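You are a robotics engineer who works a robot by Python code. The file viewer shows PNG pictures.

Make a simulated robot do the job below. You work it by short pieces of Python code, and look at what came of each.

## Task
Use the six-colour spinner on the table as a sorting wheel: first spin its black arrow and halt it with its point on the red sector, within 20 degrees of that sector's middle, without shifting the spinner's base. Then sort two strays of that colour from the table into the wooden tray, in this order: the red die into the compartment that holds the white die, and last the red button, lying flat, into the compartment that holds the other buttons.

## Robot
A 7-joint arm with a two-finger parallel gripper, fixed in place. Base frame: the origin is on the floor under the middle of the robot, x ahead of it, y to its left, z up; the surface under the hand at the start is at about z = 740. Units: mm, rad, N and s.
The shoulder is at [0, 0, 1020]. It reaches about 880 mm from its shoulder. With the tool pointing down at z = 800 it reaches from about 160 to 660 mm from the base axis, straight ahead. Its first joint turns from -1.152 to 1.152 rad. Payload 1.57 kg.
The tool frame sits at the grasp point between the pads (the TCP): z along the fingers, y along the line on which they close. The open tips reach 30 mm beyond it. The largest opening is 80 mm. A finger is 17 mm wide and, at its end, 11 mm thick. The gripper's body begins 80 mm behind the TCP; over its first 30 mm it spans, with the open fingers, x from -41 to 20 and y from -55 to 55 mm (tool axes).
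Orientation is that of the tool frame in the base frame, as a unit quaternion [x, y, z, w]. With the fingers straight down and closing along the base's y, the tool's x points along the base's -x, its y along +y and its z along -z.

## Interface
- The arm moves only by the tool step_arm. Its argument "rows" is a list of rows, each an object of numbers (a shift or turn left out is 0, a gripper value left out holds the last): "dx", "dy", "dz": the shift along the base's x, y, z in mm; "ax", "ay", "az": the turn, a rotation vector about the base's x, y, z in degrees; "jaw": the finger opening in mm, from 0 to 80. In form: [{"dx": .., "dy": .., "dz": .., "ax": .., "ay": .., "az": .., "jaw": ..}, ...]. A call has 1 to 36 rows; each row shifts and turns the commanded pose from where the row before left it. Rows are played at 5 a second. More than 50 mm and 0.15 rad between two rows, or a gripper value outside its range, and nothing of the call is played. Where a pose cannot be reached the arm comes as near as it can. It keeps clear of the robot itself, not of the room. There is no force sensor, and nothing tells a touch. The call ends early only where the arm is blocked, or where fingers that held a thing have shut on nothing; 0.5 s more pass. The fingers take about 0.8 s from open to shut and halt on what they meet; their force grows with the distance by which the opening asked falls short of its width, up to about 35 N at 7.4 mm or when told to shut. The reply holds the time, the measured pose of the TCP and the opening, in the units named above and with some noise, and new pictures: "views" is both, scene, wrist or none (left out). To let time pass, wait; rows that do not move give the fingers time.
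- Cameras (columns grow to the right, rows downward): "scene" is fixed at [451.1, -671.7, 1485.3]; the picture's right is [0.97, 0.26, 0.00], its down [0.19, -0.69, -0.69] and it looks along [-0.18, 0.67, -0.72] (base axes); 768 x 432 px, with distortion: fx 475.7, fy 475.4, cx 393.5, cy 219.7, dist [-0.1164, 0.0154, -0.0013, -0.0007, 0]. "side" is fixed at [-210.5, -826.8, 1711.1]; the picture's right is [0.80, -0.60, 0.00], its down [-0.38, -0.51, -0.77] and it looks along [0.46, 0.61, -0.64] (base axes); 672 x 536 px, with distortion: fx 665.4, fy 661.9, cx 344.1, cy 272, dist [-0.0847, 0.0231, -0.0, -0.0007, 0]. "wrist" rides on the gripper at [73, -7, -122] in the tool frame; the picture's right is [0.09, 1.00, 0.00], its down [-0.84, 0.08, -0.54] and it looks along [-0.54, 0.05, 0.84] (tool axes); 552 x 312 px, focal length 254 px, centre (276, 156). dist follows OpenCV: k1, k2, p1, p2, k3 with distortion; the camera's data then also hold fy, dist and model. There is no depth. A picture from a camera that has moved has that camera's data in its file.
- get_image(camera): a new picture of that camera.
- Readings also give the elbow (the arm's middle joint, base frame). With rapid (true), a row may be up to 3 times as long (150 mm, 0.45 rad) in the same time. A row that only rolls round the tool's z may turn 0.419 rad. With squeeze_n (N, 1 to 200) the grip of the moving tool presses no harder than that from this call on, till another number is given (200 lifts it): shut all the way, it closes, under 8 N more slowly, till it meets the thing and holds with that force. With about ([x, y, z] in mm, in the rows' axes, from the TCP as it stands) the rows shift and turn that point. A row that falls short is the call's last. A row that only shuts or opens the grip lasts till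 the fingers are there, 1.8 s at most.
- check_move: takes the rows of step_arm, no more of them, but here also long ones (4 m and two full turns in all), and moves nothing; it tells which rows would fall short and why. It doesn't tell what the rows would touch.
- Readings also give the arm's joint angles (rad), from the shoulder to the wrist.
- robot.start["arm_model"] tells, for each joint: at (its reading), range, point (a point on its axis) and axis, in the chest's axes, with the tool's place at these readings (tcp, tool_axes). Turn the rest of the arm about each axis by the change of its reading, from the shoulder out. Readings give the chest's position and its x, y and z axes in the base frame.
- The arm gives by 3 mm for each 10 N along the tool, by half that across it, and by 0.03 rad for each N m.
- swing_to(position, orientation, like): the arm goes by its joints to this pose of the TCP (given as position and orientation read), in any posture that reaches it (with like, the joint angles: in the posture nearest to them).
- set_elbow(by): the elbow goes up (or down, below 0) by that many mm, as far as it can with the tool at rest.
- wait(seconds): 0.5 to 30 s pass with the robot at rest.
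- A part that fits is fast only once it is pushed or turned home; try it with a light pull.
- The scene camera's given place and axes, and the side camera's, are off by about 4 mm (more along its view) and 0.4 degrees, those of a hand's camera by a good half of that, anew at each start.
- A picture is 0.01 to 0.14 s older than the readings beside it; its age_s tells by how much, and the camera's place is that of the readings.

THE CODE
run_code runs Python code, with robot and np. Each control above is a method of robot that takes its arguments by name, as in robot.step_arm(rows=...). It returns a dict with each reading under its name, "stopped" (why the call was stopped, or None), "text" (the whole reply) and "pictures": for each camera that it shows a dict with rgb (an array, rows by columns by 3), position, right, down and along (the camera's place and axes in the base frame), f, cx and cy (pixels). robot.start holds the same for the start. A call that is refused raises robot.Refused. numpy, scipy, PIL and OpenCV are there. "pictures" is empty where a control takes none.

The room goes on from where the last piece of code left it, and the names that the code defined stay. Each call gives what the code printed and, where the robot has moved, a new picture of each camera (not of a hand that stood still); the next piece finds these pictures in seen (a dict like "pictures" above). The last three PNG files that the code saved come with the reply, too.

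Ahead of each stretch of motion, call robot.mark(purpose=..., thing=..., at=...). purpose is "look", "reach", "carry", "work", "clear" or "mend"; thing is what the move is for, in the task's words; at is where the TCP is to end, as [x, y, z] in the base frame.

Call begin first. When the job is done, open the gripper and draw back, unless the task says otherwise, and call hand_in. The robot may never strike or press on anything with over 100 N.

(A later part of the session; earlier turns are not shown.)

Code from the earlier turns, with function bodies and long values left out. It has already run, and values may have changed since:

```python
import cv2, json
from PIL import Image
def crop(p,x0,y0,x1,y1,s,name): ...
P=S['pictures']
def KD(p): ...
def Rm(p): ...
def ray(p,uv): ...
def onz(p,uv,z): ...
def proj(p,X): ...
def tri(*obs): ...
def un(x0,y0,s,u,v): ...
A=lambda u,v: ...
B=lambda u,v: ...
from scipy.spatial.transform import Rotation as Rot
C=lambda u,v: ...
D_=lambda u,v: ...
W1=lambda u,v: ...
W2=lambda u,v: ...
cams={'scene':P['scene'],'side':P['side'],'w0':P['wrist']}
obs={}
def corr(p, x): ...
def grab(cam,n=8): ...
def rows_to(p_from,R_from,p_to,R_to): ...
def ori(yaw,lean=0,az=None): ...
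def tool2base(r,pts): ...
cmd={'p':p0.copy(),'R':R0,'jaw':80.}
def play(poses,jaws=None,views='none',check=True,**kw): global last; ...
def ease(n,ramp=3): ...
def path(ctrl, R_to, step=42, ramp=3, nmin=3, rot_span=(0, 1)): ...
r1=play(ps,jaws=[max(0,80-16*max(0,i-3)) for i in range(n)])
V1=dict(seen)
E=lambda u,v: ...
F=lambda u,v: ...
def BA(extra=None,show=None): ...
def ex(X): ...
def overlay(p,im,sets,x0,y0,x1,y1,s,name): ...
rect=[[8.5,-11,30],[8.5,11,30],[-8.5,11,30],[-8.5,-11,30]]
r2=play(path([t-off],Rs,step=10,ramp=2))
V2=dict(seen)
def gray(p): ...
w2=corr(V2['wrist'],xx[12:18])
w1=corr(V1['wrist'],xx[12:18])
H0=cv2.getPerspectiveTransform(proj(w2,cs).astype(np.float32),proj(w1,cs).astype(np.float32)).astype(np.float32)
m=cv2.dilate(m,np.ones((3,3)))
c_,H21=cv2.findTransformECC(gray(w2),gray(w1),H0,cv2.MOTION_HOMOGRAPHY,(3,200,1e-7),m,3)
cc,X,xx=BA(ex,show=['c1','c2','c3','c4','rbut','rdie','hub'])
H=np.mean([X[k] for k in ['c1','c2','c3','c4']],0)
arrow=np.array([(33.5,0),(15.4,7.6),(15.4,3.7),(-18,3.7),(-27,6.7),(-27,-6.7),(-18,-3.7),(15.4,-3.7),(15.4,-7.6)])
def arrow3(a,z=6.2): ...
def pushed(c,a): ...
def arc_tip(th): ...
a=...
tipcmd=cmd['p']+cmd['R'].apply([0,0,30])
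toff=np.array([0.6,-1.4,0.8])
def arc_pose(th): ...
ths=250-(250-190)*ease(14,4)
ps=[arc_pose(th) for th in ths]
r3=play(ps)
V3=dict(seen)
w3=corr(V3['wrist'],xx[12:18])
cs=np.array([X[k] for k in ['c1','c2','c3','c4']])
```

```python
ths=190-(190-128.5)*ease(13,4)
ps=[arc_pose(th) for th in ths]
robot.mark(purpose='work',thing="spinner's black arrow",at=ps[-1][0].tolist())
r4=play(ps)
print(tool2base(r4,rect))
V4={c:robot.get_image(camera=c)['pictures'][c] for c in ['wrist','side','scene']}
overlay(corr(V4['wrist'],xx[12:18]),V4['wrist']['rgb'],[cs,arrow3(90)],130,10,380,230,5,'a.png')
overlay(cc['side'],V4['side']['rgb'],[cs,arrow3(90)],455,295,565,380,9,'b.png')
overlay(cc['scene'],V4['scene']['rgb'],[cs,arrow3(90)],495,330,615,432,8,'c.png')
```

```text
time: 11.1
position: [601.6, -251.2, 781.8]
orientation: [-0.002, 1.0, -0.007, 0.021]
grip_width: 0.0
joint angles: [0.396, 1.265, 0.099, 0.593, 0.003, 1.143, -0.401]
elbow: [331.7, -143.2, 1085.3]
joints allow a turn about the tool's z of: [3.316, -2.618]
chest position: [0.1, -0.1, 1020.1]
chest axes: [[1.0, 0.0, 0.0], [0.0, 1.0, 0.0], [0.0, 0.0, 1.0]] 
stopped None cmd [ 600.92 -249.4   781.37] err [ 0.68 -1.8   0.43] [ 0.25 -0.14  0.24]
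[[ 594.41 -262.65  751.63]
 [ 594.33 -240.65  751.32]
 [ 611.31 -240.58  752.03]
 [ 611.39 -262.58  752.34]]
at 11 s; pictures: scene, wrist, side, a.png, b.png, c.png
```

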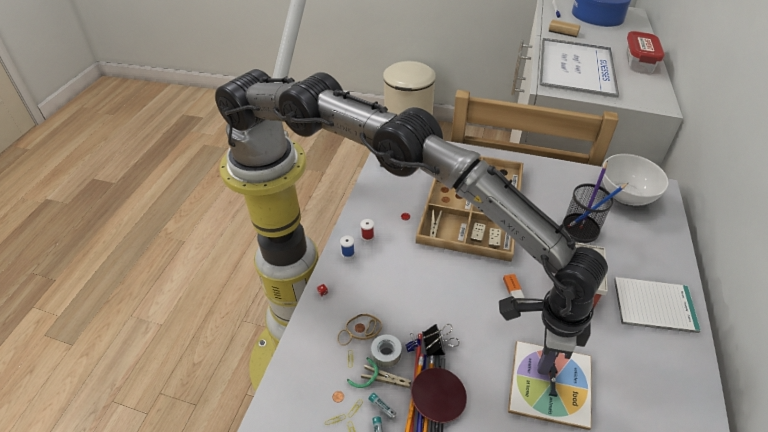

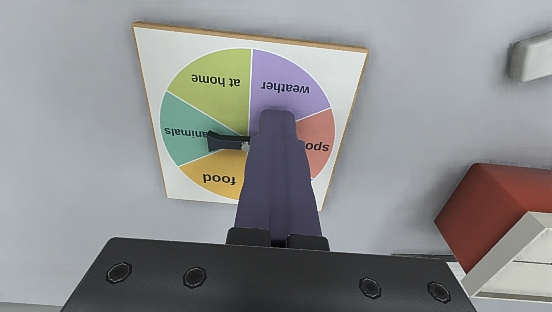

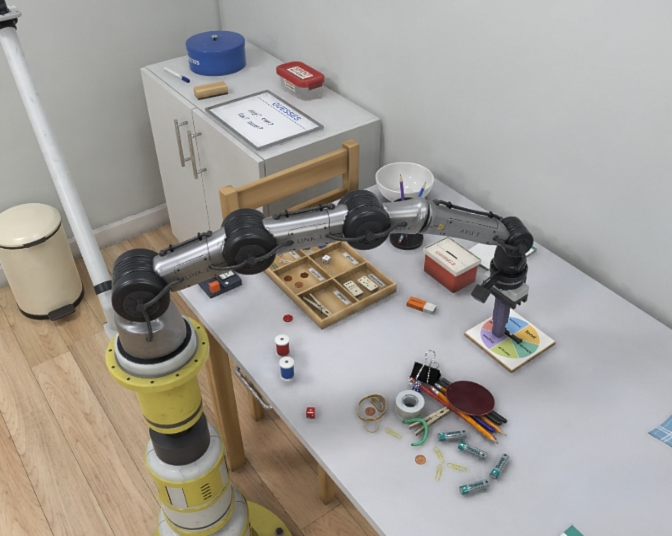

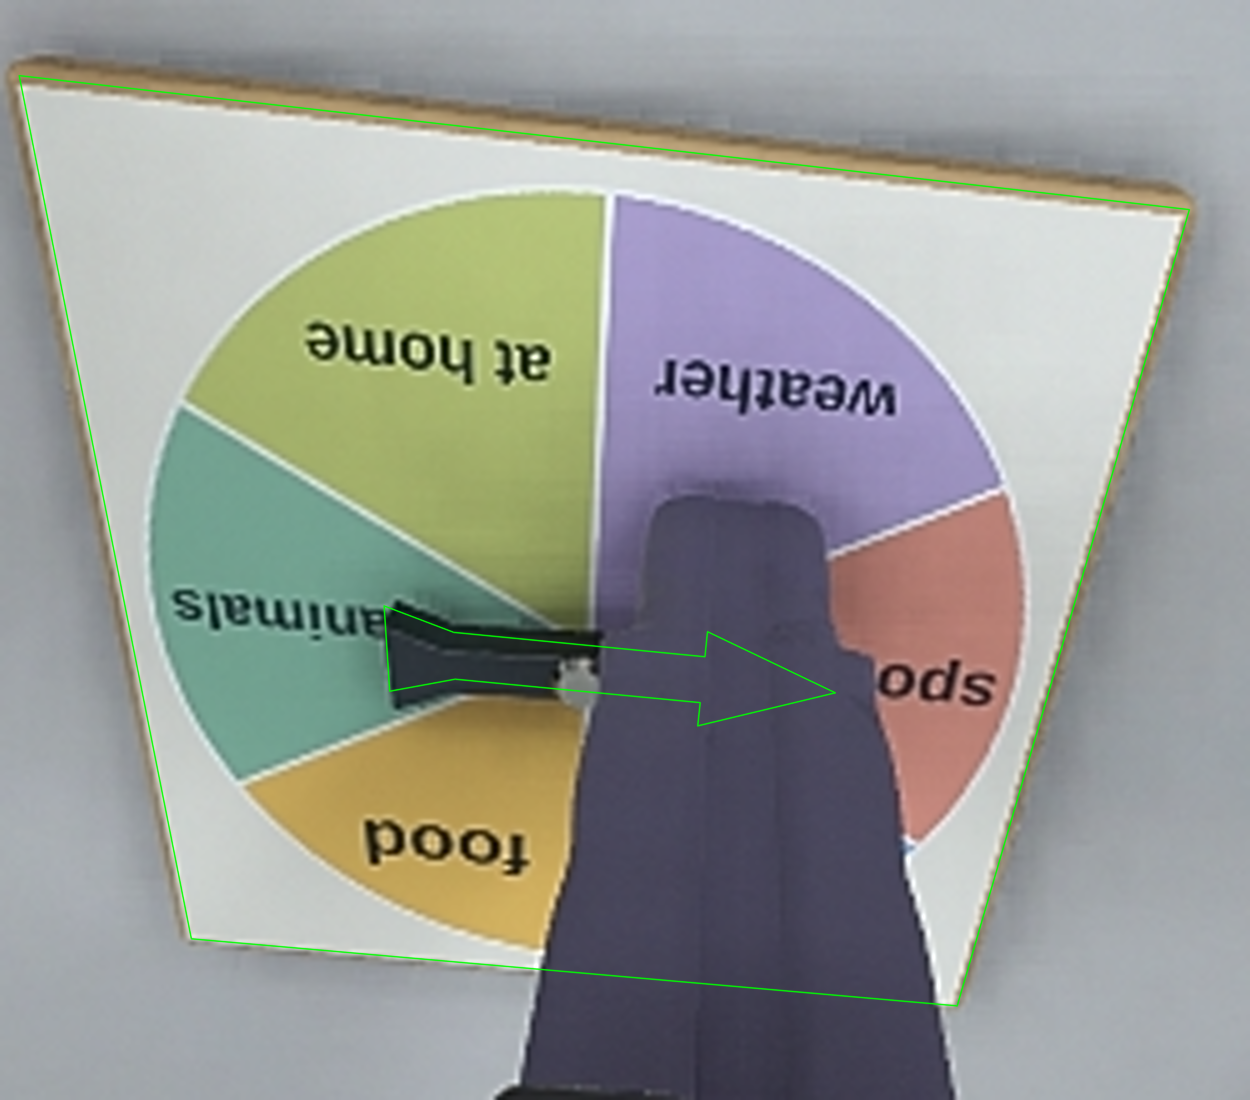

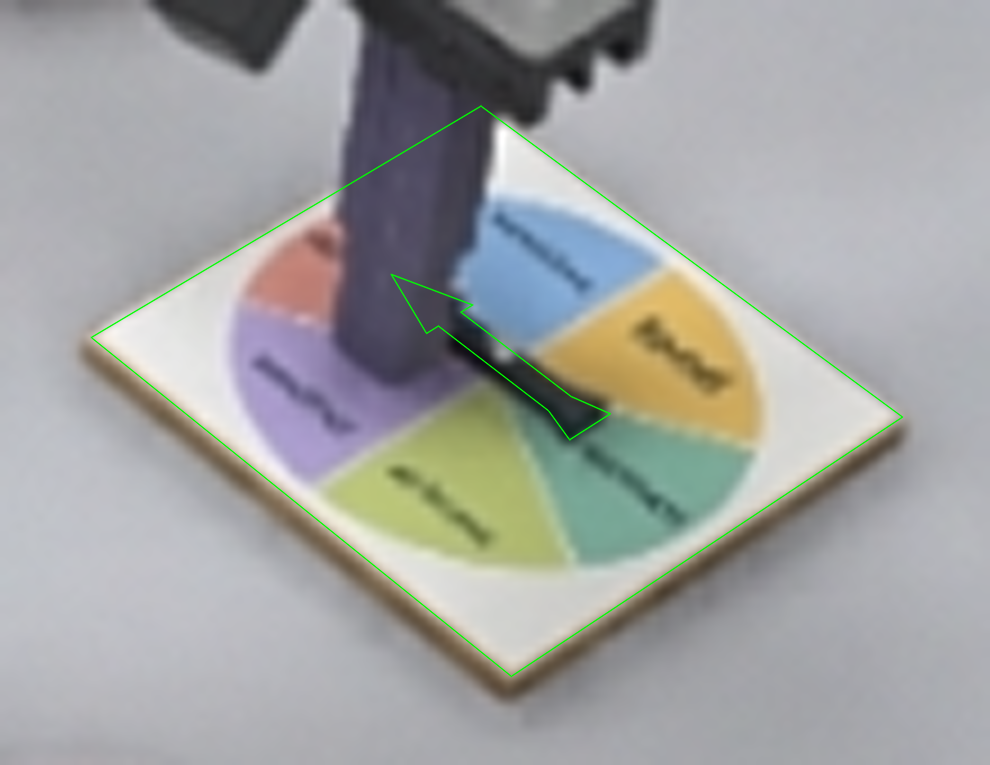

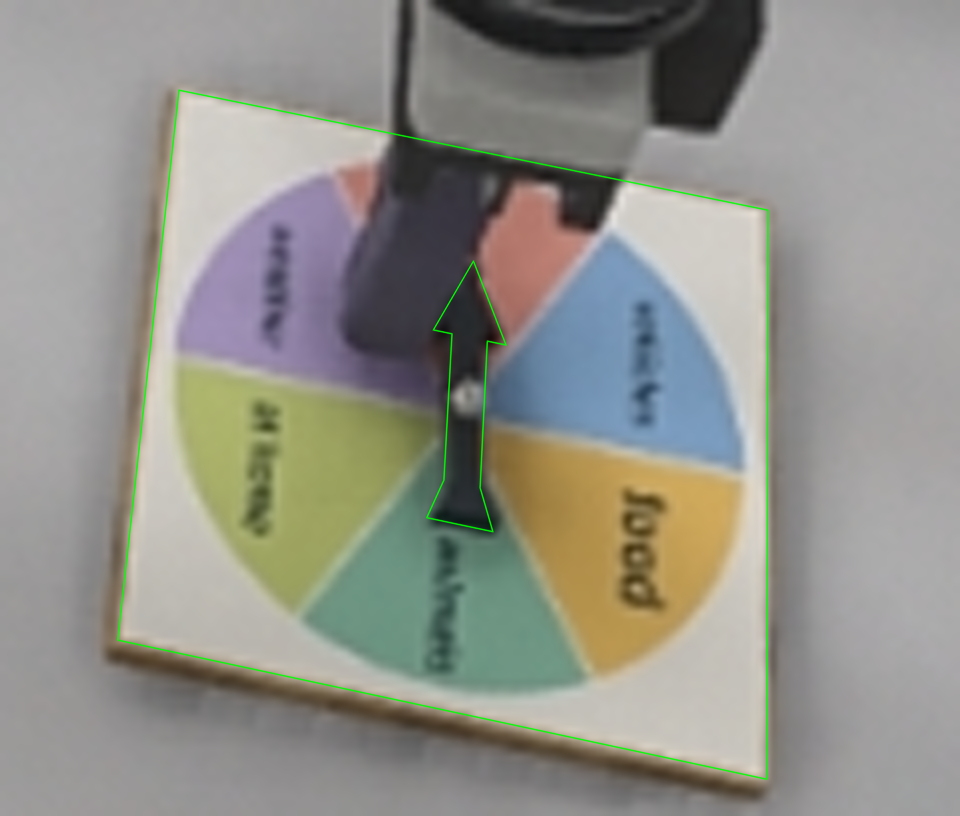

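```python
def cube(c,yaw,s=16):
    R=Rot.from_euler('z',yaw,degrees=True); h=s/2
    top=R.apply([[h,h,0],[-h,h,0],[-h,-h,0],[h,-h,0]])+c
    return [top,top-[0,0,s]]
G={c:grab(c,4) for c in ['scene','side']}
overlay(cc['scene'],G['scene']['rgb'],cube(X['rdie'],-32),308,276,338,306,25,'a.png')
overlay(cc['side'],G['side']['rgb'],cube(X['rdie'],-32),296,398,326,428,25,'b.png')
Rd=ori(-32)
for z in [830,775]:
    print(robot.check_move(rows=[rows_to(cmd['p'],cmd['R'],[186,-189,z],Rd)])['text'])
# height of the binder clip's handles, on the way
print(tri((cc['scene'],(448,327)),(cc['side'],(431,353))))
```

```text
every row is in reach
every row is in reach
(array([ 432.44, -233.56,  788.38]), [0.5072049151743978, 0.507204915174367])
at 11 s; pictures: scene, wrist, side, a.png, b.png
```

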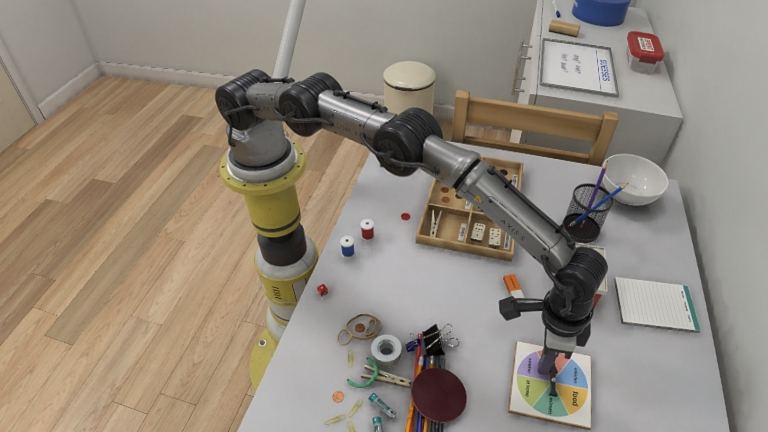

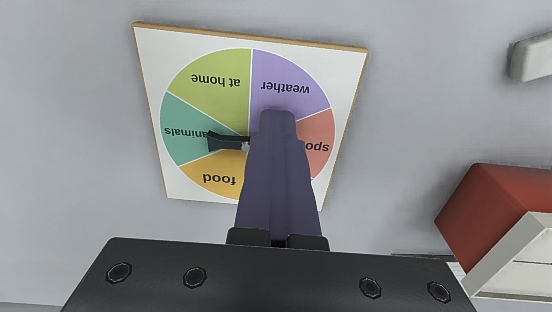

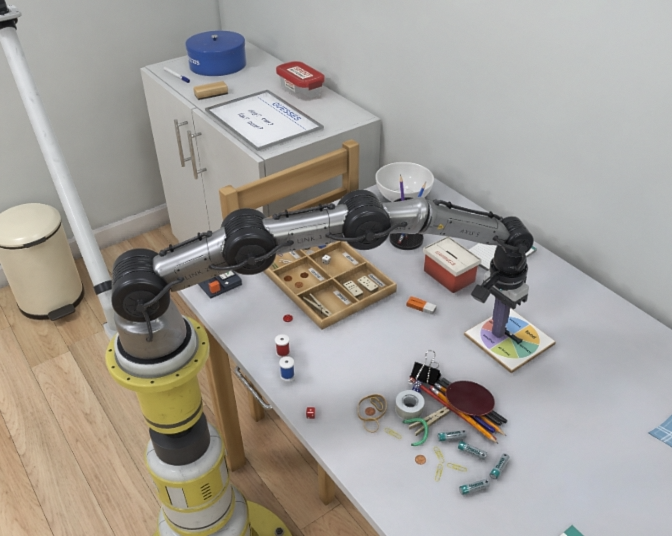

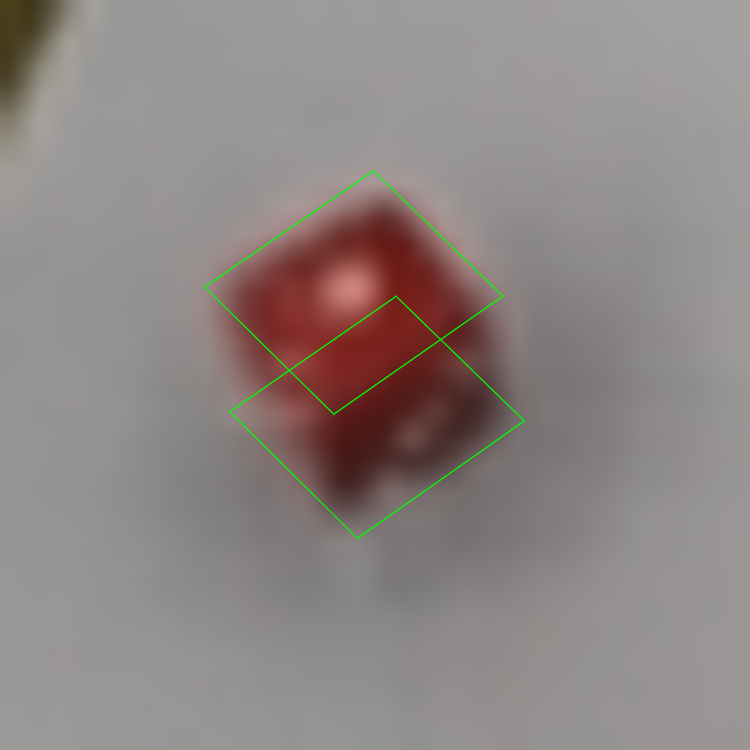

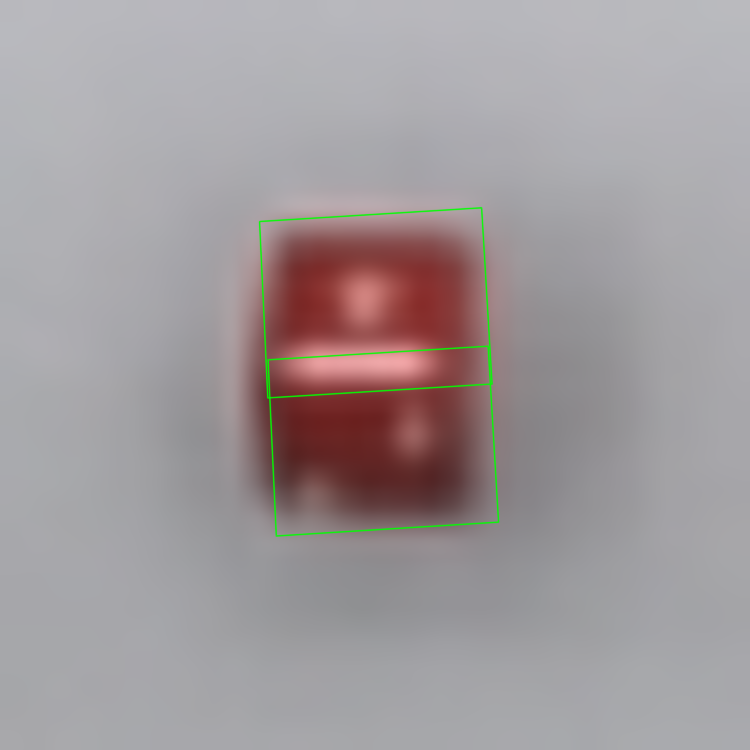

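```python
t=cmd['p']+[-18,2,30]
robot.mark(purpose='clear',thing="spinner's black arrow",at=t.tolist())
r5=play(path([t],cmd['R'],step=16,ramp=2))
Rd=ori(-36)
t=np.array([185.5,-189,812])-toff
robot.mark(purpose='reach',thing='red die',at=t.tolist())
ps=path([(520,-240,895),(200,-192,915),t],Rd,rot_span=(0.05,.9))
print(np.array([p for p,_ in ps]))
r6=play(ps,jaws=[min(40,8*max(0,i-1)+ (8 if i>=2 else 0)) for i in range(len(ps))])
```

```text
time: 12.3
position: [583.6, -248.4, 811.7]
orientation: [-0.002, 1.0, -0.007, 0.021]
grip_width: 0.0
joint angles: [0.405, 1.108, 0.162, 0.74, 0.003, 1.089, -0.41]
elbow: [323.2, -135.2, 1130.5]
joints allow a turn about the tool's z of: [3.316, -2.618]
chest position: [0.1, -0.1, 1020.1]
chest axes: [[1.0, 0.0, 0.0], [0.0, 1.0, 0.0], [0.0, 0.0, 1.0]] 
stopped None cmd [ 582.92 -247.4   811.37] err [ 0.68 -1.    0.33] [ 0.25 -0.14  0.24]
[[ 577.8  -246.78  817.45]
 [ 561.76 -244.7   831.2 ]
 [ 531.87 -240.6   847.95]
 [ 494.83 -235.34  861.67]
 [ 456.54 -229.79  871.27]
 [ 417.6  -224.07  877.63]
 [ 378.32 -218.22  881.08]
 [ 338.9  -212.29  881.59]
 [ 299.59 -206.31  878.77]
 [ 260.85 -200.31  871.63]
 [ 223.92 -194.45  858.02]
 [ 196.87 -189.94  837.35]
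 [ 186.66 -188.02  818.96]
 [ 184.9  -187.6   811.2 ]]
time: 15.5
position: [185.7, -186.6, 811.3]
orientation: [0.311, 0.951, 0.0, 0.0]
grip_width: 40.3
joint angles: [0.789, 0.073, 0.754, 2.082, -0.007, 0.232, -0.15]
elbow: [118.2, -118.4, 1308.7]
joints allow a turn about the tool's z of: [3.142, -2.793]
chest position: [0.1, -0.1, 1020.1]
chest axes: [[1.0, 0.0, 0.0], [0.0, 1.0, 0.0], [0.0, 0.0, 1.0]] 
stopped None cmd [ 184.9 -187.6  811.2] err [0.8 1.  0.1] [-0.   -0.   -0.22]
at 16 s; pictures: scene, wrist, side
```

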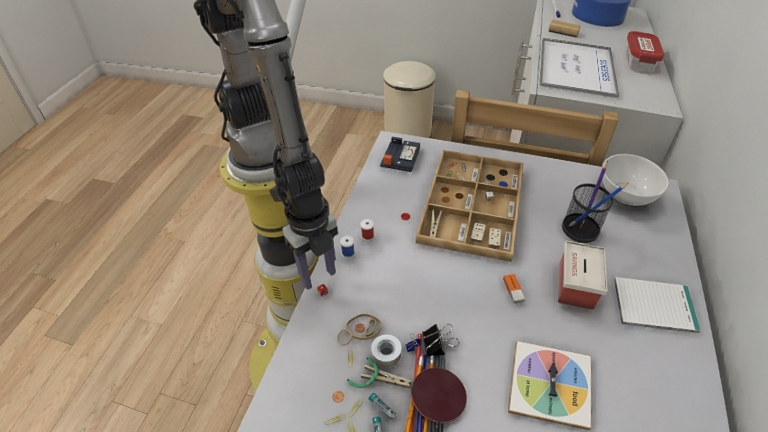

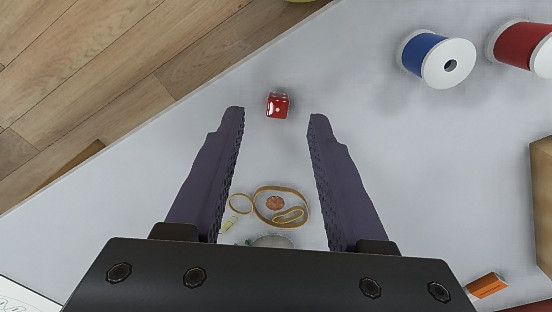

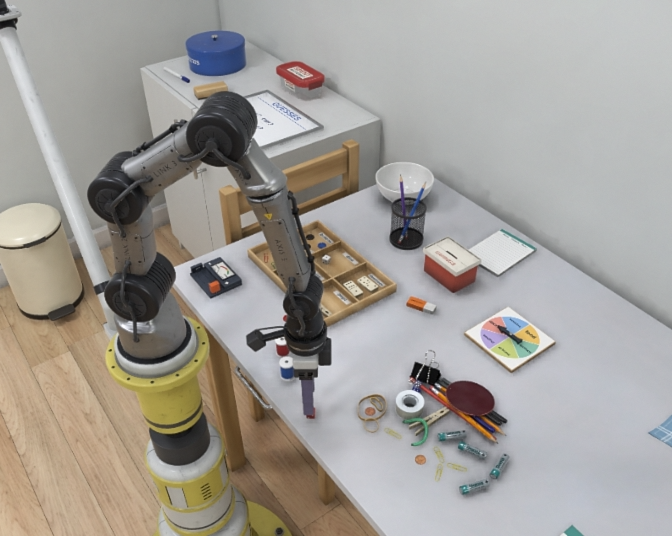

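```python
V6=dict(seen); w6=corr(V6['wrist'],xx[12:18])
overlay(w6,V6['wrist']['rgb'],cube(X['rdie'],-36,15),250,80,305,130,18,'a.png')
crop(V6['wrist'],215,170,325,240,9,'b.png')
crop(V6['wrist'],385,10,552,100,7,'c.png')
def blob(p,uv,r,fn):
    im=p['rgb'].astype(float);u,v=int(round(uv[0])),int(round(uv[1]))
    w=fn(im[v-r:v+r+1,u-r:u+r+1]);w=np.clip((w-np.median(w))/(w.max()-np.median(w))-.25,0,.5)
    yy,xx_=np.mgrid[v-r:v+r+1,u-r:u+r+1];return (float((w*xx_).sum()/w.sum()),float((w*yy).sum()/w.sum()))
red=lambda a:a[...,0]-a[...,1]
print(blob(P['scene'],(360,328),7,red),blob(P['side'],(370,411),8,red),blob(V6['wrist'],(275,204),13,red))
print(blob(P['scene'],(405,216),9,red),blob(P['side'],(288,318),9,red),obs['rbut'])
print(blob(P['scene'],(338,396),10,red),blob(P['side'],(420,460),10,red))
```

```text
(359.37142857142857, 327.59567099567096) (369.7075259125733, 410.9179810725553) (274.68012635626974, 203.04463672572444)
(405.02896801448395, 215.9476161738081) (287.4098154362416, 317.7418204697987) {'scene': (405.2, 216.0), 'side': (287.6, 317.8)}
(337.7321379055366, 396.26555134485636) (420.08477011494244, 459.16499042145585)
at 16 s; pictures: a.png, b.png, c.png
```

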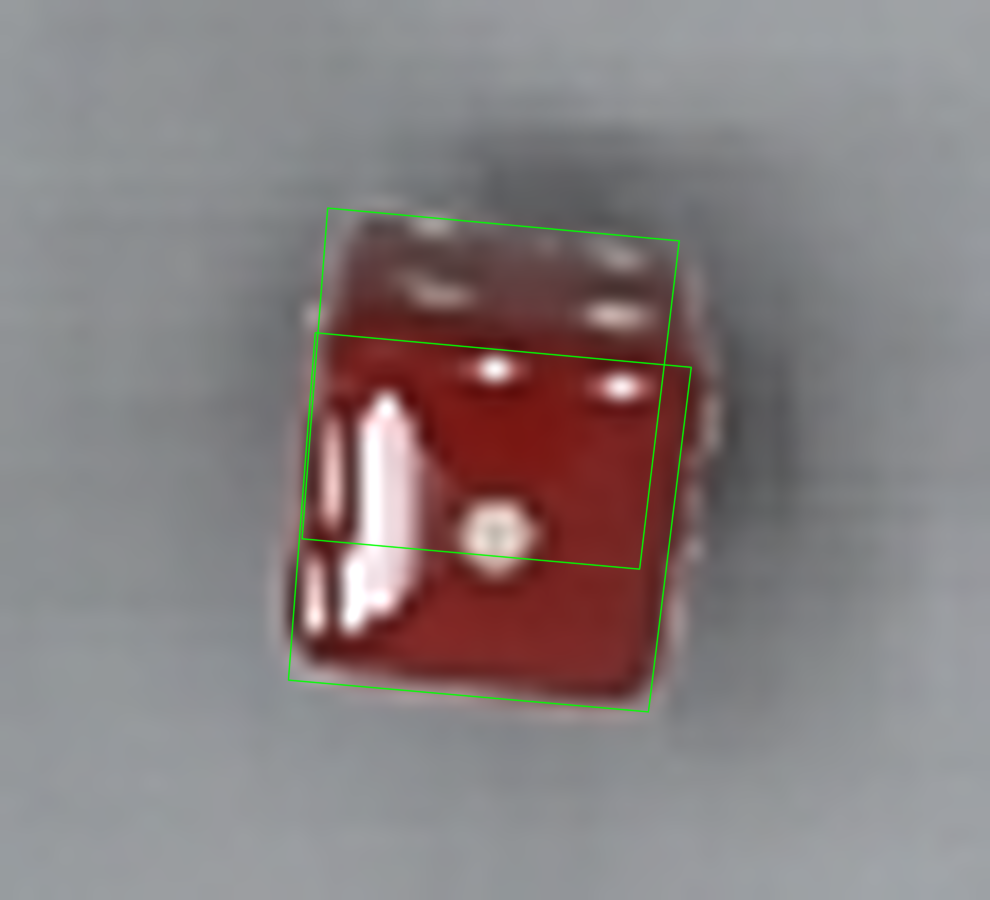

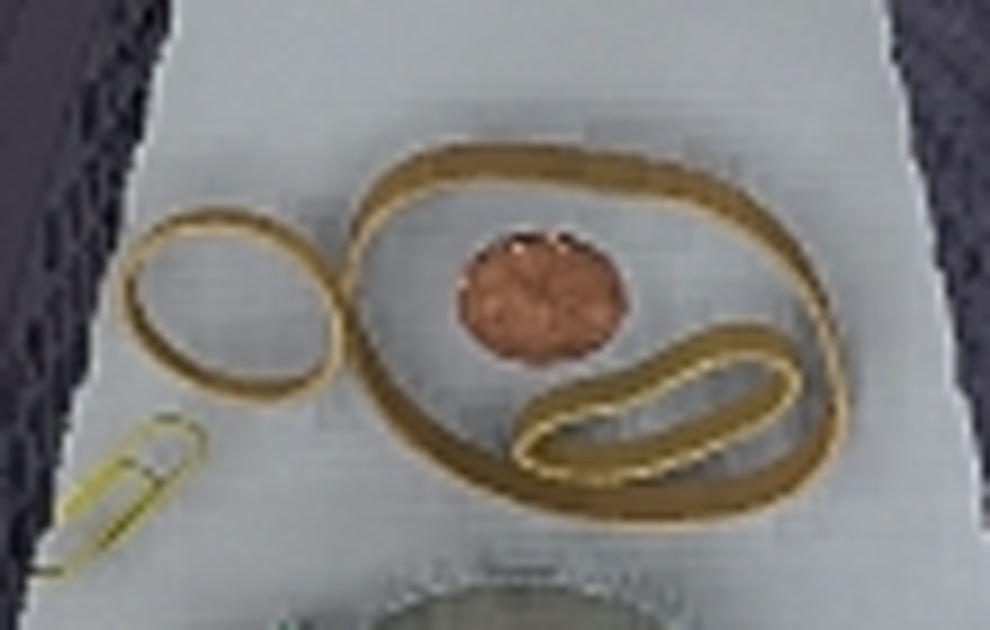

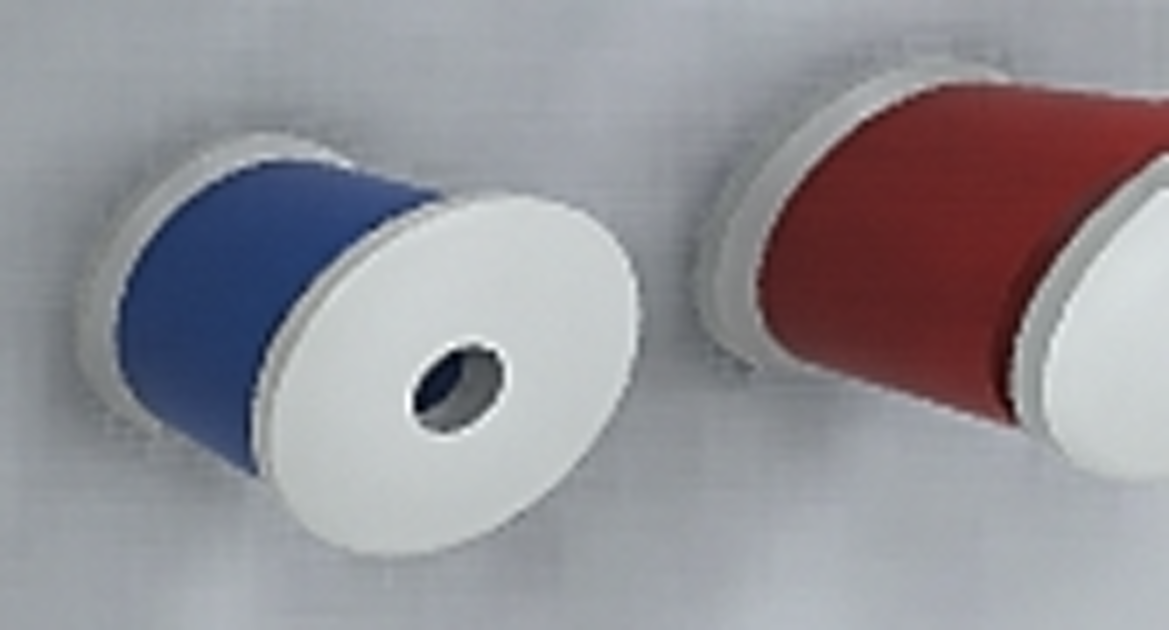

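```python
cams['w6']=V6['wrist']
obs['rdie']={'scene':un(308,276,25,350,288),'side':un(296,398,25,366,296),'w6':un(250,80,18,497,537)}
obs['sb']['w6']=un(385,10,7,458,388)
obs['coin']={'scene':(359.4,327.6),'side':(369.7,410.9),'w6':un(215,170,9,543,301)}
obs['coin2']={'scene':(337.7,396.2),'side':(420.1,459.1)}
obs['rbut']={'scene':(405.03,215.95),'side':(287.41,317.74)}
def ex(X):
    z=np.array([X[k][2] for k in ['c1','c2','c3','c4','rp','rb','lp','lg']]); z2=np.array([X[k][2] for k in ['t++','t+-','t--','t-+']])
    return np.r_[(z-z.mean())/.2,(z2-z2.mean())/.5,(X['coin'][2]-X['coin2'][2])/.3,(X['sb'][2]-X['sr'][2])/.3]
cc,X,xx=BA(ex)
def ortho(p,x0,x1,y0,y1,z,s):
    # picture: x up, y left
    xs=x1-(np.arange(int((x1-x0)*s))+.5)/s; ys=y1-(np.arange(int((y1-y0)*s))+.5)/s
    Y,Xg=np.meshgrid(ys,xs); uv=proj(p,np.c_[Xg.ravel(),Y.ravel(),np.full(Y.size,z)]).reshape(*Y.shape,2).astype(np.float32)
    im=cv2.remap(np.ascontiguousarray(p['rgb']),uv[...,0],uv[...,1],cv2.INTER_CUBIC)
    for x in range(int(np.ceil(x0/20))*20,int(x1),20):
        v=int((x1-x)*s);cv2.line(im,(0,v),(15,v),(255,255,0),1);cv2.putText(im,str(x),(18,v+5),0,.5,(255,255,0),1)
    for y in range(int(np.ceil(y0/20))*20,int(y1),20):
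        u=int((y1-y)*s);cv2.line(im,(u,0),(u,15),(255,255,0),1);cv2.putText(im,str(y),(u-15,32),0,.5,(255,255,0),1)
    return im
Image.fromarray(ortho(cc['w0'],410,540,60,295,747,5)).save('a.png')
```

```text
[[ 1.27  0.08  3.73 -0.4  -0.16 -0.1 ]
 [ 0.52  1.52 -1.2   0.04  0.16  0.08]
 [-1.66  0.41 -0.47  0.09  0.04  0.35]] [0.47 0.65 1.16 0.12 0.09 0.09] 49.012884055127856
c1 [ 553.75 -206.94  750.15] [0.64 0.5  1.29] {'scene': 0.1, 'side': 0.7, 'w0': 1.5, 'w1': 0.0, 'w2': 0.3}
c2 [ 682.38 -206.88  750.31] [0.88 0.52 1.28] {'scene': 0.6, 'side': 0.1, 'w0': 0.4, 'w1': 0.3, 'w2': 0.5}
c3 [ 682.08 -335.16  750.44] [0.89 0.42 1.28] {'scene': 0.1, 'side': 0.1, 'w1': 0.4, 'w2': 0.3}
c4 [ 553.56 -335.14  750.41] [0.66 0.38 1.27] {'scene': 0.4, 'side': 0.2, 'w1': 0.2, 'w2': 0.3}
hub [ 617.67 -271.57  760.63] [0.92 0.52 1.62] {'scene': 0.2, 'side': 0.2, 'w1': 0.3}
tip [ 589.23 -287.63  752.8 ] [0.79 0.46 1.57] {'scene': 0.2, 'side': 0.4, 'w1': 0.2}
tail [ 640.31 -258.21  757.66] [1.02 0.59 1.69] {'scene': 0.3, 'side': 0.4, 'w1': 0.1}
rp [ 588.1  -219.38  750.57] [0.69 0.47 1.28] {'scene': 0.4, 'side': 0.2, 'w0': 1.0, 'w1': 0.2, 'w2': 0.2}
rb [ 647.75 -219.49  750.54] [0.81 0.49 1.28] {'scene': 0.4, 'side': 0.3, 'w0': 0.5, 'w1': 0.6, 'w2': 0.4}
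t++ [526.77 278.49 764.3 ] [0.92 0.91 1.34] {'scene': 0.1, 'side': 0.1, 'w0': 0.2}
t+- [526.89 -19.72 764.59] [0.73 0.64 1.25] {'scene': 0.0, 'side': 0.1, 'w0': 0.1}
t-- [329.45 -20.52 764.72] [0.74 0.97 1.34] {'scene': 0.4, 'side': 0.3}
t-+ [329.25 276.82 764.46] [0.92 1.36 1.36] {'scene': 0.3, 'side': 0.3}
bk1 [483.16 248.97 749.67] [0.9  0.94 1.6 ] {'scene': 0.2, 'side': 0.3, 'w0': 0.1}
bk2 [455.33 223.14 749.37] [0.84 0.86 1.52] {'scene': 0.1, 'side': 0.1, 'w0': 0.0}
blue [487.33 205.2  749.8 ] [0.85 0.84 1.49] {'scene': 0.1, 'side': 0.1, 'w0': 0.1}
wdie [460.25 148.43 762.66] [0.79 0.74 1.4 ] {'scene': 0.2, 'side': 0.3, 'w0': 0.4}
x1 [428.28 177.71 763.54] [0.77 0.77 1.41] {'scene': 0.0, 'side': 0.3, 'w0': 0.3}
x2 [427.73  80.19 764.23] [0.72 0.68 1.31] {'scene': 0.2, 'side': 0.2, 'w0': 0.1}
rbut [289.78  47.56 745.14] [0.79 1.37 1.8 ] {'scene': 0.1, 'side': 0.1}
sr [228.09 -31.3  785.65] [0.72 0.91 1.3 ] {'scene': 0.0, 'side': 0.0}
sb [203.27 -86.6  785.65] [0.67 0.7  1.29] {'scene': 0.0, 'side': 0.1, 'w6': 0.0}
rdie [ 186.33 -189.08  759.06] [0.61 0.53 1.26] {'scene': 0.2, 'side': 0.1, 'w6': 0.1}
dom1 [450.03  22.87 754.35] [0.71 0.67 1.3 ] {'scene': 0.1, 'side': 0.2, 'w0': 0.1}
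lp [ 558.12 -271.27  750.45] [0.65 0.38 1.28] {'scene': 0.3, 'side': 0.5, 'w1': 0.2, 'w2': 0.2}
lg [ 587.95 -322.67  750.49] [0.71 0.38 1.28] {'scene': 0.4, 'side': 0.4, 'w1': 0.3, 'w2': 0.2}
coin [ 277.82 -245.73  743.32] [0.64 0.54 1.24] {'scene': 0.1, 'side': 0.1, 'w6': 0.1}
coin2 [ 282.57 -378.45  743.32] [0.71 0.64 1.26] {'scene': 0.0, 'side': 0.0}
w1 [-0.02  0.05]
side [-0.15 -0.16]
side [-0.27  0.69]
scene [ 0.21 -0.03]
at 16 s; pictures: a.png
```

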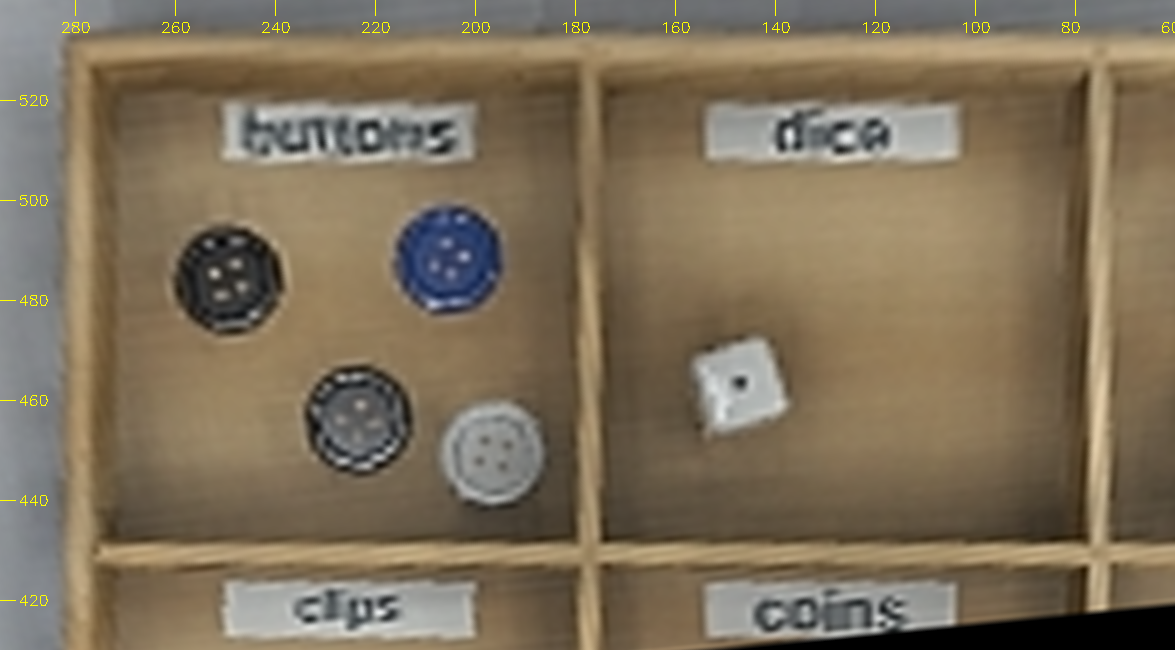

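```python
t=np.array([186.3,-189.1,776])-[0.7,0.3,0.3]
robot.mark(purpose='reach',thing='red die',at=t.tolist())
ps=path([t],Rd,step=14,ramp=2)
r7=play(ps+[ps[-1]],jaws=[40]*len(ps)+[0],squeeze_n=14)
```

```text
time: 18.4
position: [185.4, -190.0, 776.1]
orientation: [0.311, 0.951, -0.001, 0.0]
grip_width: 15.4
joint angles: [0.792, 0.161, 0.822, 2.026, -0.016, 0.131, -0.145]
elbow: [137.9, -140.7, 1281.7]
joints allow a turn about the tool's z of: [5.934, -2.793]
chest position: [0.1, -0.1, 1020.1]
chest axes: [[1.0, 0.0, 0.0], [0.0, 1.0, 0.0], [0.0, 0.0, 1.0]] 
stopped None cmd [ 185.6 -189.4  775.7] err [-0.2 -0.6  0.4] [-0.11  0.04 -0.22]
at 18 s; pictures: scene, wrist, side
```

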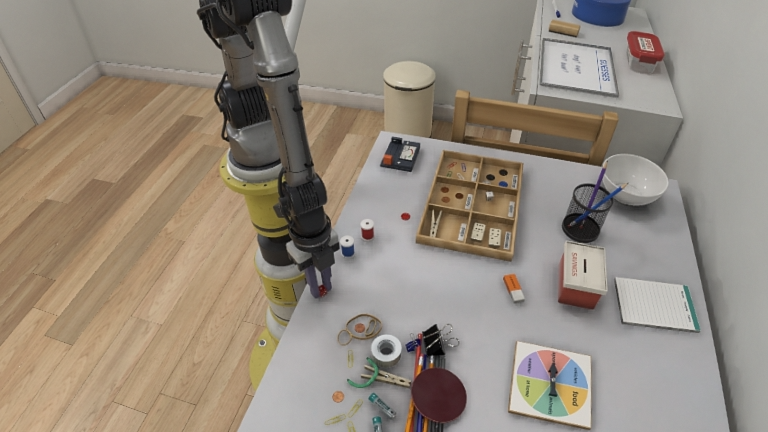

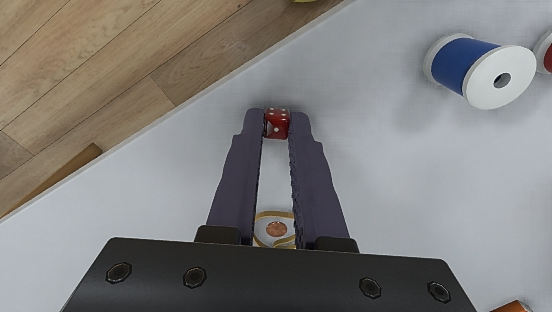

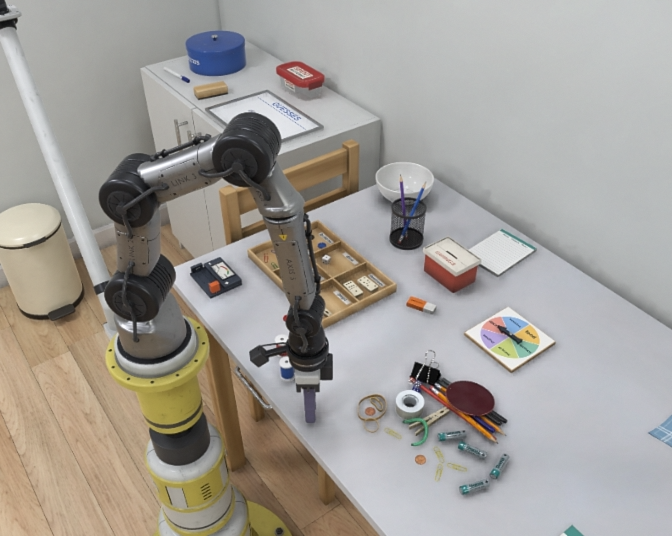

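```python
V7=dict(seen)
Rt=ori(0)
t=np.array([484.5,116,803])
robot.mark(purpose='carry',thing='red die',at=[485,115,780.5])
ps=path([(190,-185,885),(480,111,895),t],Rt,rot_span=(0.08,.9))
print(np.array([p for p,_ in ps]))
r8=play(ps)
```

```text
[[ 186.42 -188.57  783.51]
 [ 193.   -181.87  802.22]
 [ 211.29 -163.22  824.11]
 [ 236.42 -137.57  840.52]
 [ 263.   -110.44  851.46]
 [ 290.19  -82.69  858.77]
 [ 317.68  -54.62  863.27]
 [ 345.31  -26.41  865.33]
 [ 372.97    1.84  864.99]
 [ 400.55   30.02  862.04]
 [ 427.85   57.92  855.83]
 [ 454.35   85.04  844.74]
 [ 475.    106.19  827.74]
 [ 483.41  114.85  810.73]
 [ 484.5   116.    803.  ]]
time: 21.7
position: [485.1, 114.9, 805.7]
orientation: [0.001, 1.0, 0.003, -0.001]
grip_width: 15.4
joint angles: [-0.23, 0.644, 0.445, 1.347, 0.009, 0.707, 0.227]
elbow: [278.9, 66.0, 1230.7]
joints allow a turn about the tool's z of: [2.793, -3.142]
chest position: [0.1, -0.1, 1020.1]
chest axes: [[1.0, 0.0, 0.0], [0.0, 1.0, 0.0], [0.0, 0.0, 1.0]] 
stopped None cmd [484.5 116.  803. ] err [ 0.6 -1.1  2.7] [ 0.34  0.11 -0.11]
at 22 s; pictures: scene, wrist, side
```

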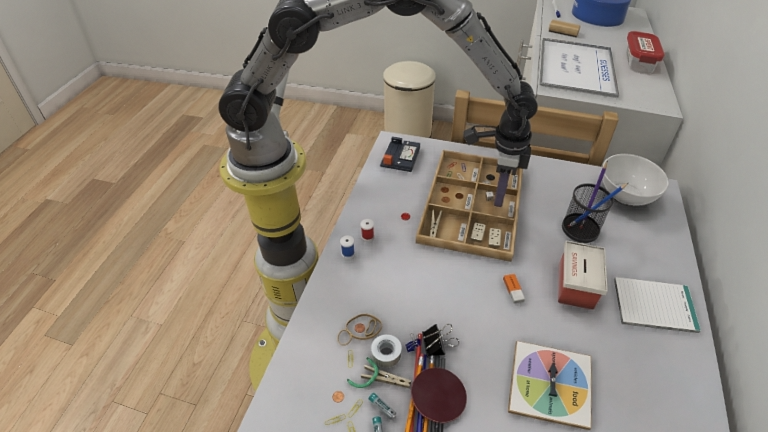

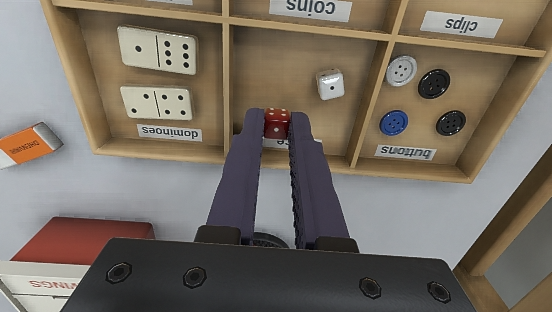

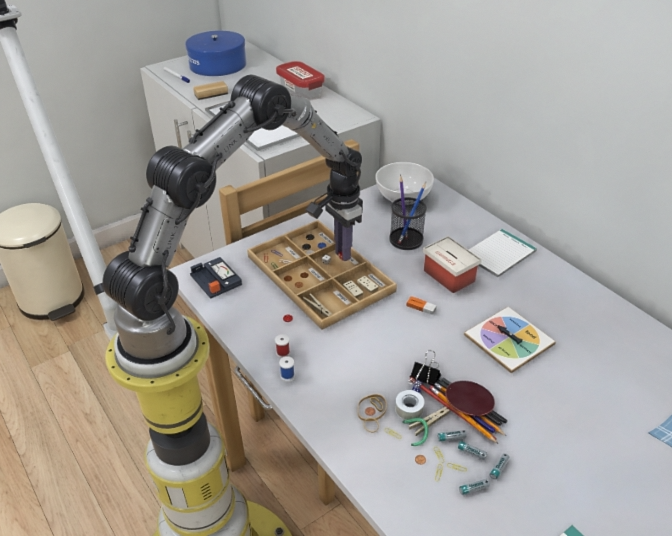

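```python
V8=dict(seen)
crop(V8['wrist'],300,20,490,195,6,'a.png')
crop(V8['wrist'],80,5,250,170,6,'b.png')
Image.fromarray(np.hstack([cv2.resize(np.ascontiguousarray(v['wrist']['rgb'][95:150,240:315]),None,fx=9,fy=9,interpolation=cv2.INTER_CUBIC) for v in (V7,V8)])).save('c.png')
def tcp_from_cam(p):
    Rc0=Rm(P['wrist']); Rrel=Rot.from_matrix(Rm(p).T@Rc0)
    return np.array(p['position'])+Rrel.apply([72.7,6.8,-121.7]),np.degrees(Rrel.as_rotvec())
for v,r in [(V1,r1),(V2,r2),(V3,r3),(V4,r4),(V6,r6),(V7,r7),(V8,r8)]: print(tcp_from_cam(v['wrist']),r['position'])
```

```text
(array([ 606.  , -300.32,  817.15]), array([-2.15, -4.74,  0.18])) [604.5, -301.9, 816.4]
(array([ 603.58, -300.96,  781.29]), array([-2.11, -4.63,  0.3 ])) [604.1, -302.3, 782.0]
(array([ 593.29, -275.41,  780.81]), array([-1.22, -2.97,  0.18])) [592.6, -275.5, 781.7]
(array([ 602.3 , -250.81,  780.9 ]), array([-0.81, -2.2 ,  0.23])) [601.6, -251.2, 781.8]
(array([ 187.86, -188.39,  810.8 ]), array([ -0.15,  -0.05, -36.22])) [185.7, -186.6, 811.3]
(array([ 187.37, -190.52,  775.32]), array([ -0.16,   0.02, -36.15])) [185.4, -190.0, 776.1]
(array([484.83, 116.06, 803.83]), array([ 0.34,  0.09, -0.13])) [485.1, 114.9, 805.7]
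at 22 s; pictures: a.png, b.png, c.png
```

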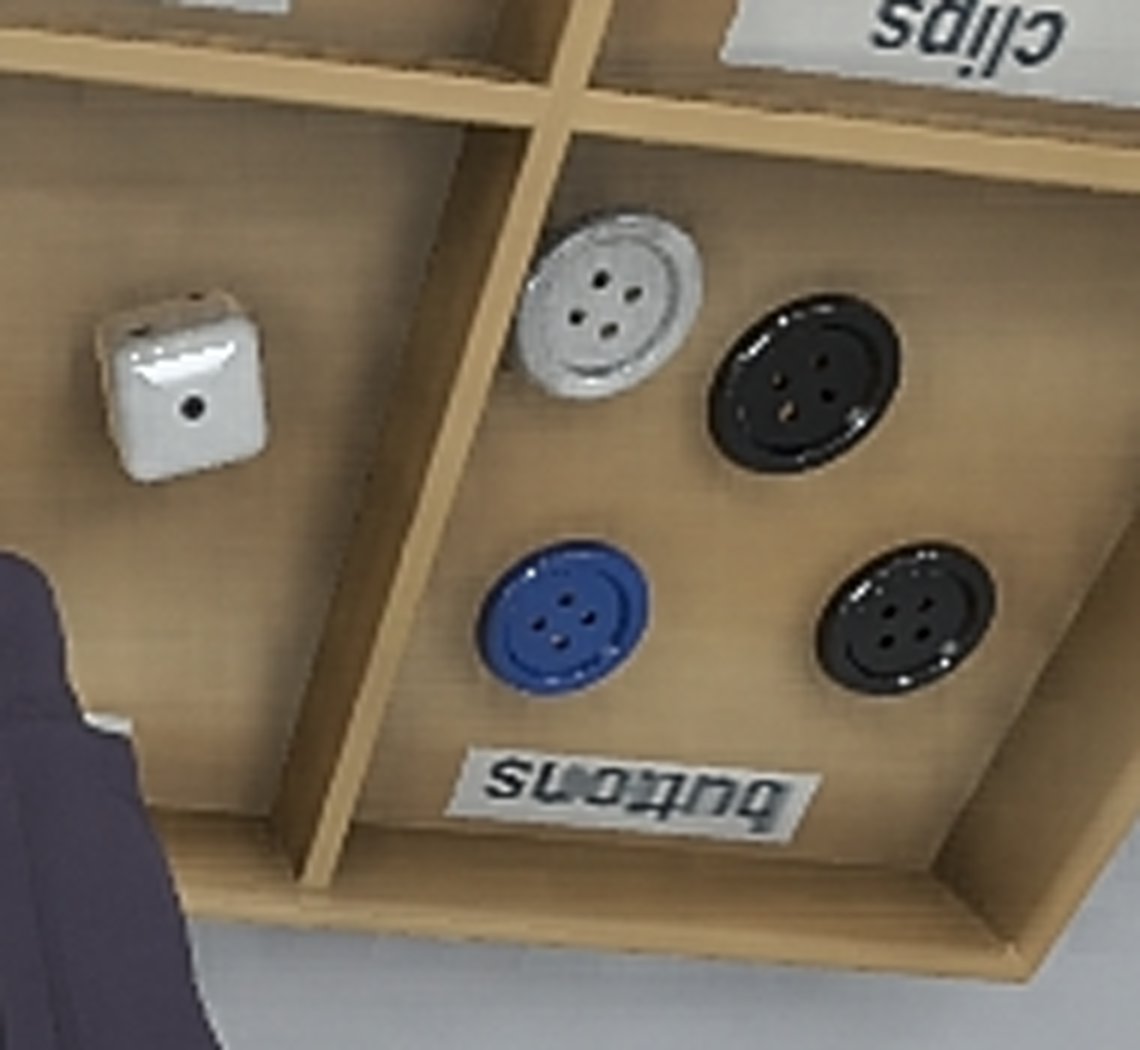

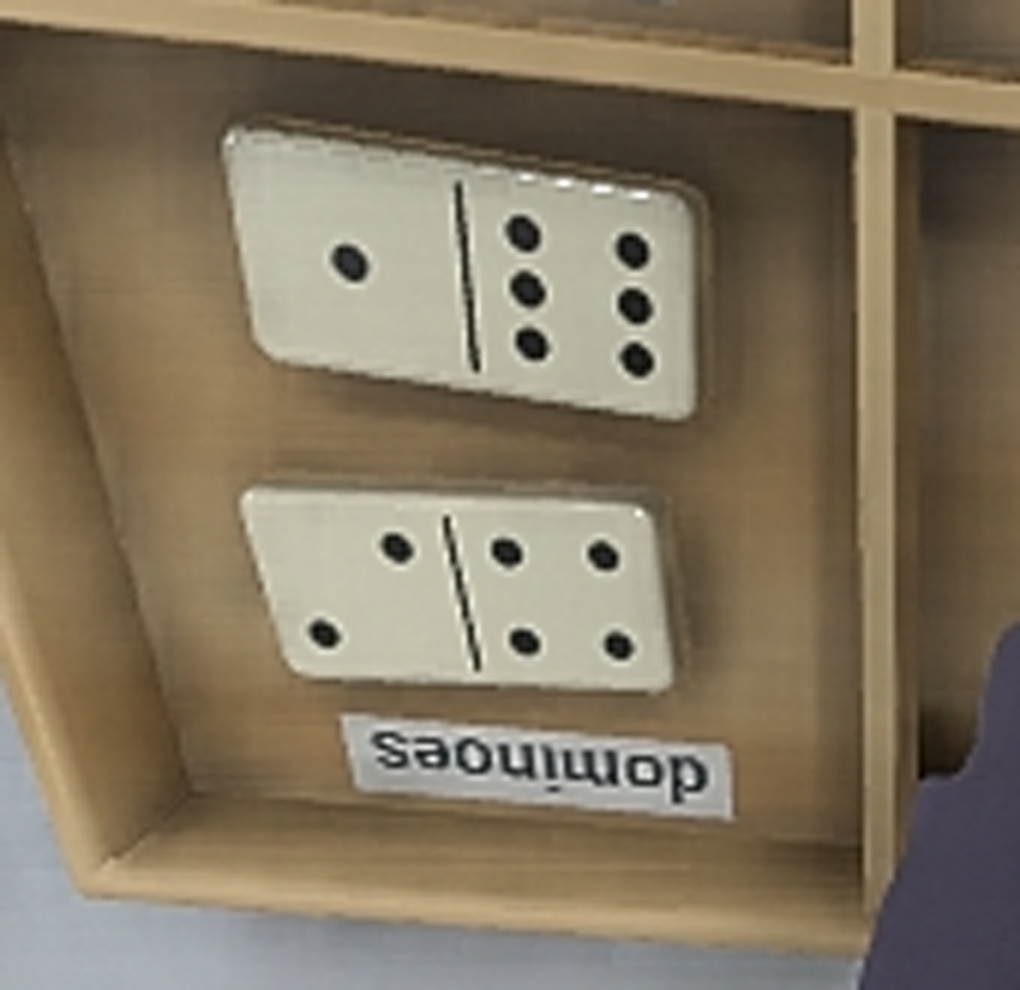

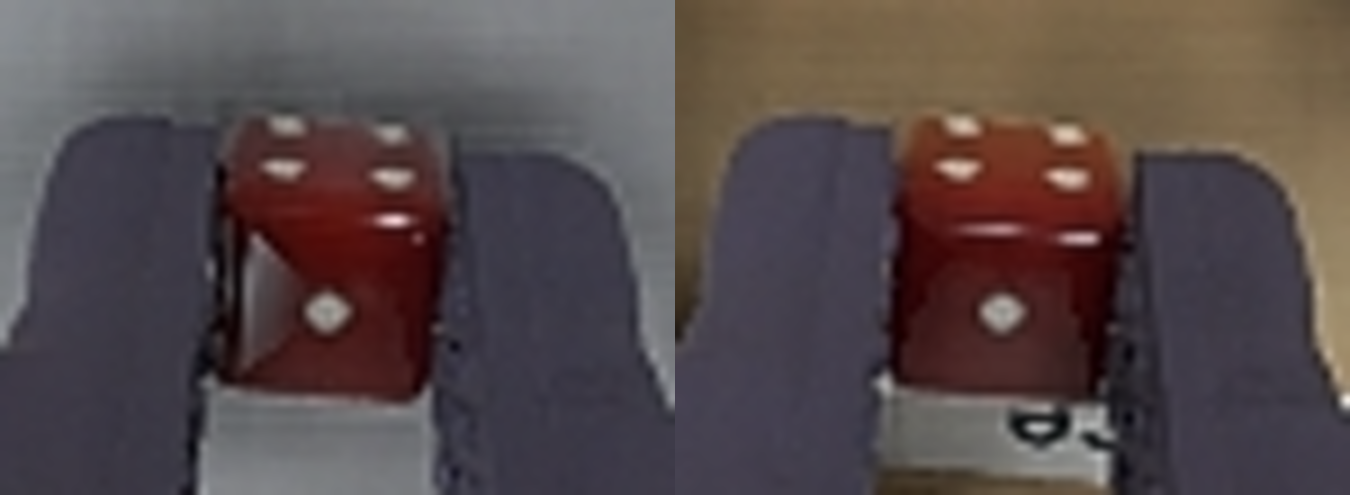

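```python
t=np.array([484.5,116,779.6])
robot.mark(purpose='carry',thing='red die',at=t.tolist())
ps=path([t],Rt,step=9,ramp=2)
r9a=play(ps)
robot.mark(purpose='clear',thing='red die',at=t.tolist())
r9=play([ps[-1]],jaws=[32])
```

```text
time: 22.9
position: [485.4, 115.9, 780.7]
orientation: [0.001, 1.0, 0.003, -0.002]
grip_width: 15.4
joint angles: [-0.23, 0.686, 0.461, 1.328, 0.009, 0.667, 0.227]
elbow: [289.5, 68.7, 1215.6]
joints allow a turn about the tool's z of: [2.793, -3.142]
chest position: [0.1, -0.1, 1020.1]
chest axes: [[1.0, 0.0, 0.0], [0.0, 1.0, 0.0], [0.0, 0.0, 1.0]] 
stopped None cmd [484.5 116.  779.6] err [ 0.9 -0.1  1.1] [ 0.34  0.23 -0.11]
time: 23.5
position: [485.3, 115.0, 782.8]
orientation: [0.001, 1.0, 0.003, -0.001]
grip_width: 32.4
joint angles: [-0.23, 0.684, 0.461, 1.33, 0.009, 0.668, 0.225]
elbow: [289.9, 68.2, 1213.6]
joints allow a turn about the tool's z of: [2.793, -3.142]
chest position: [0.1, -0.1, 1020.1]
chest axes: [[1.0, 0.0, 0.0], [0.0, 1.0, 0.0], [0.0, 0.0, 1.0]] 
stopped None cmd [484.5 116.  779.6] err [ 0.8 -1.   3.2] [ 0.34  0.11 -0.11]
at 24 s; pictures: scene, wrist, side
```

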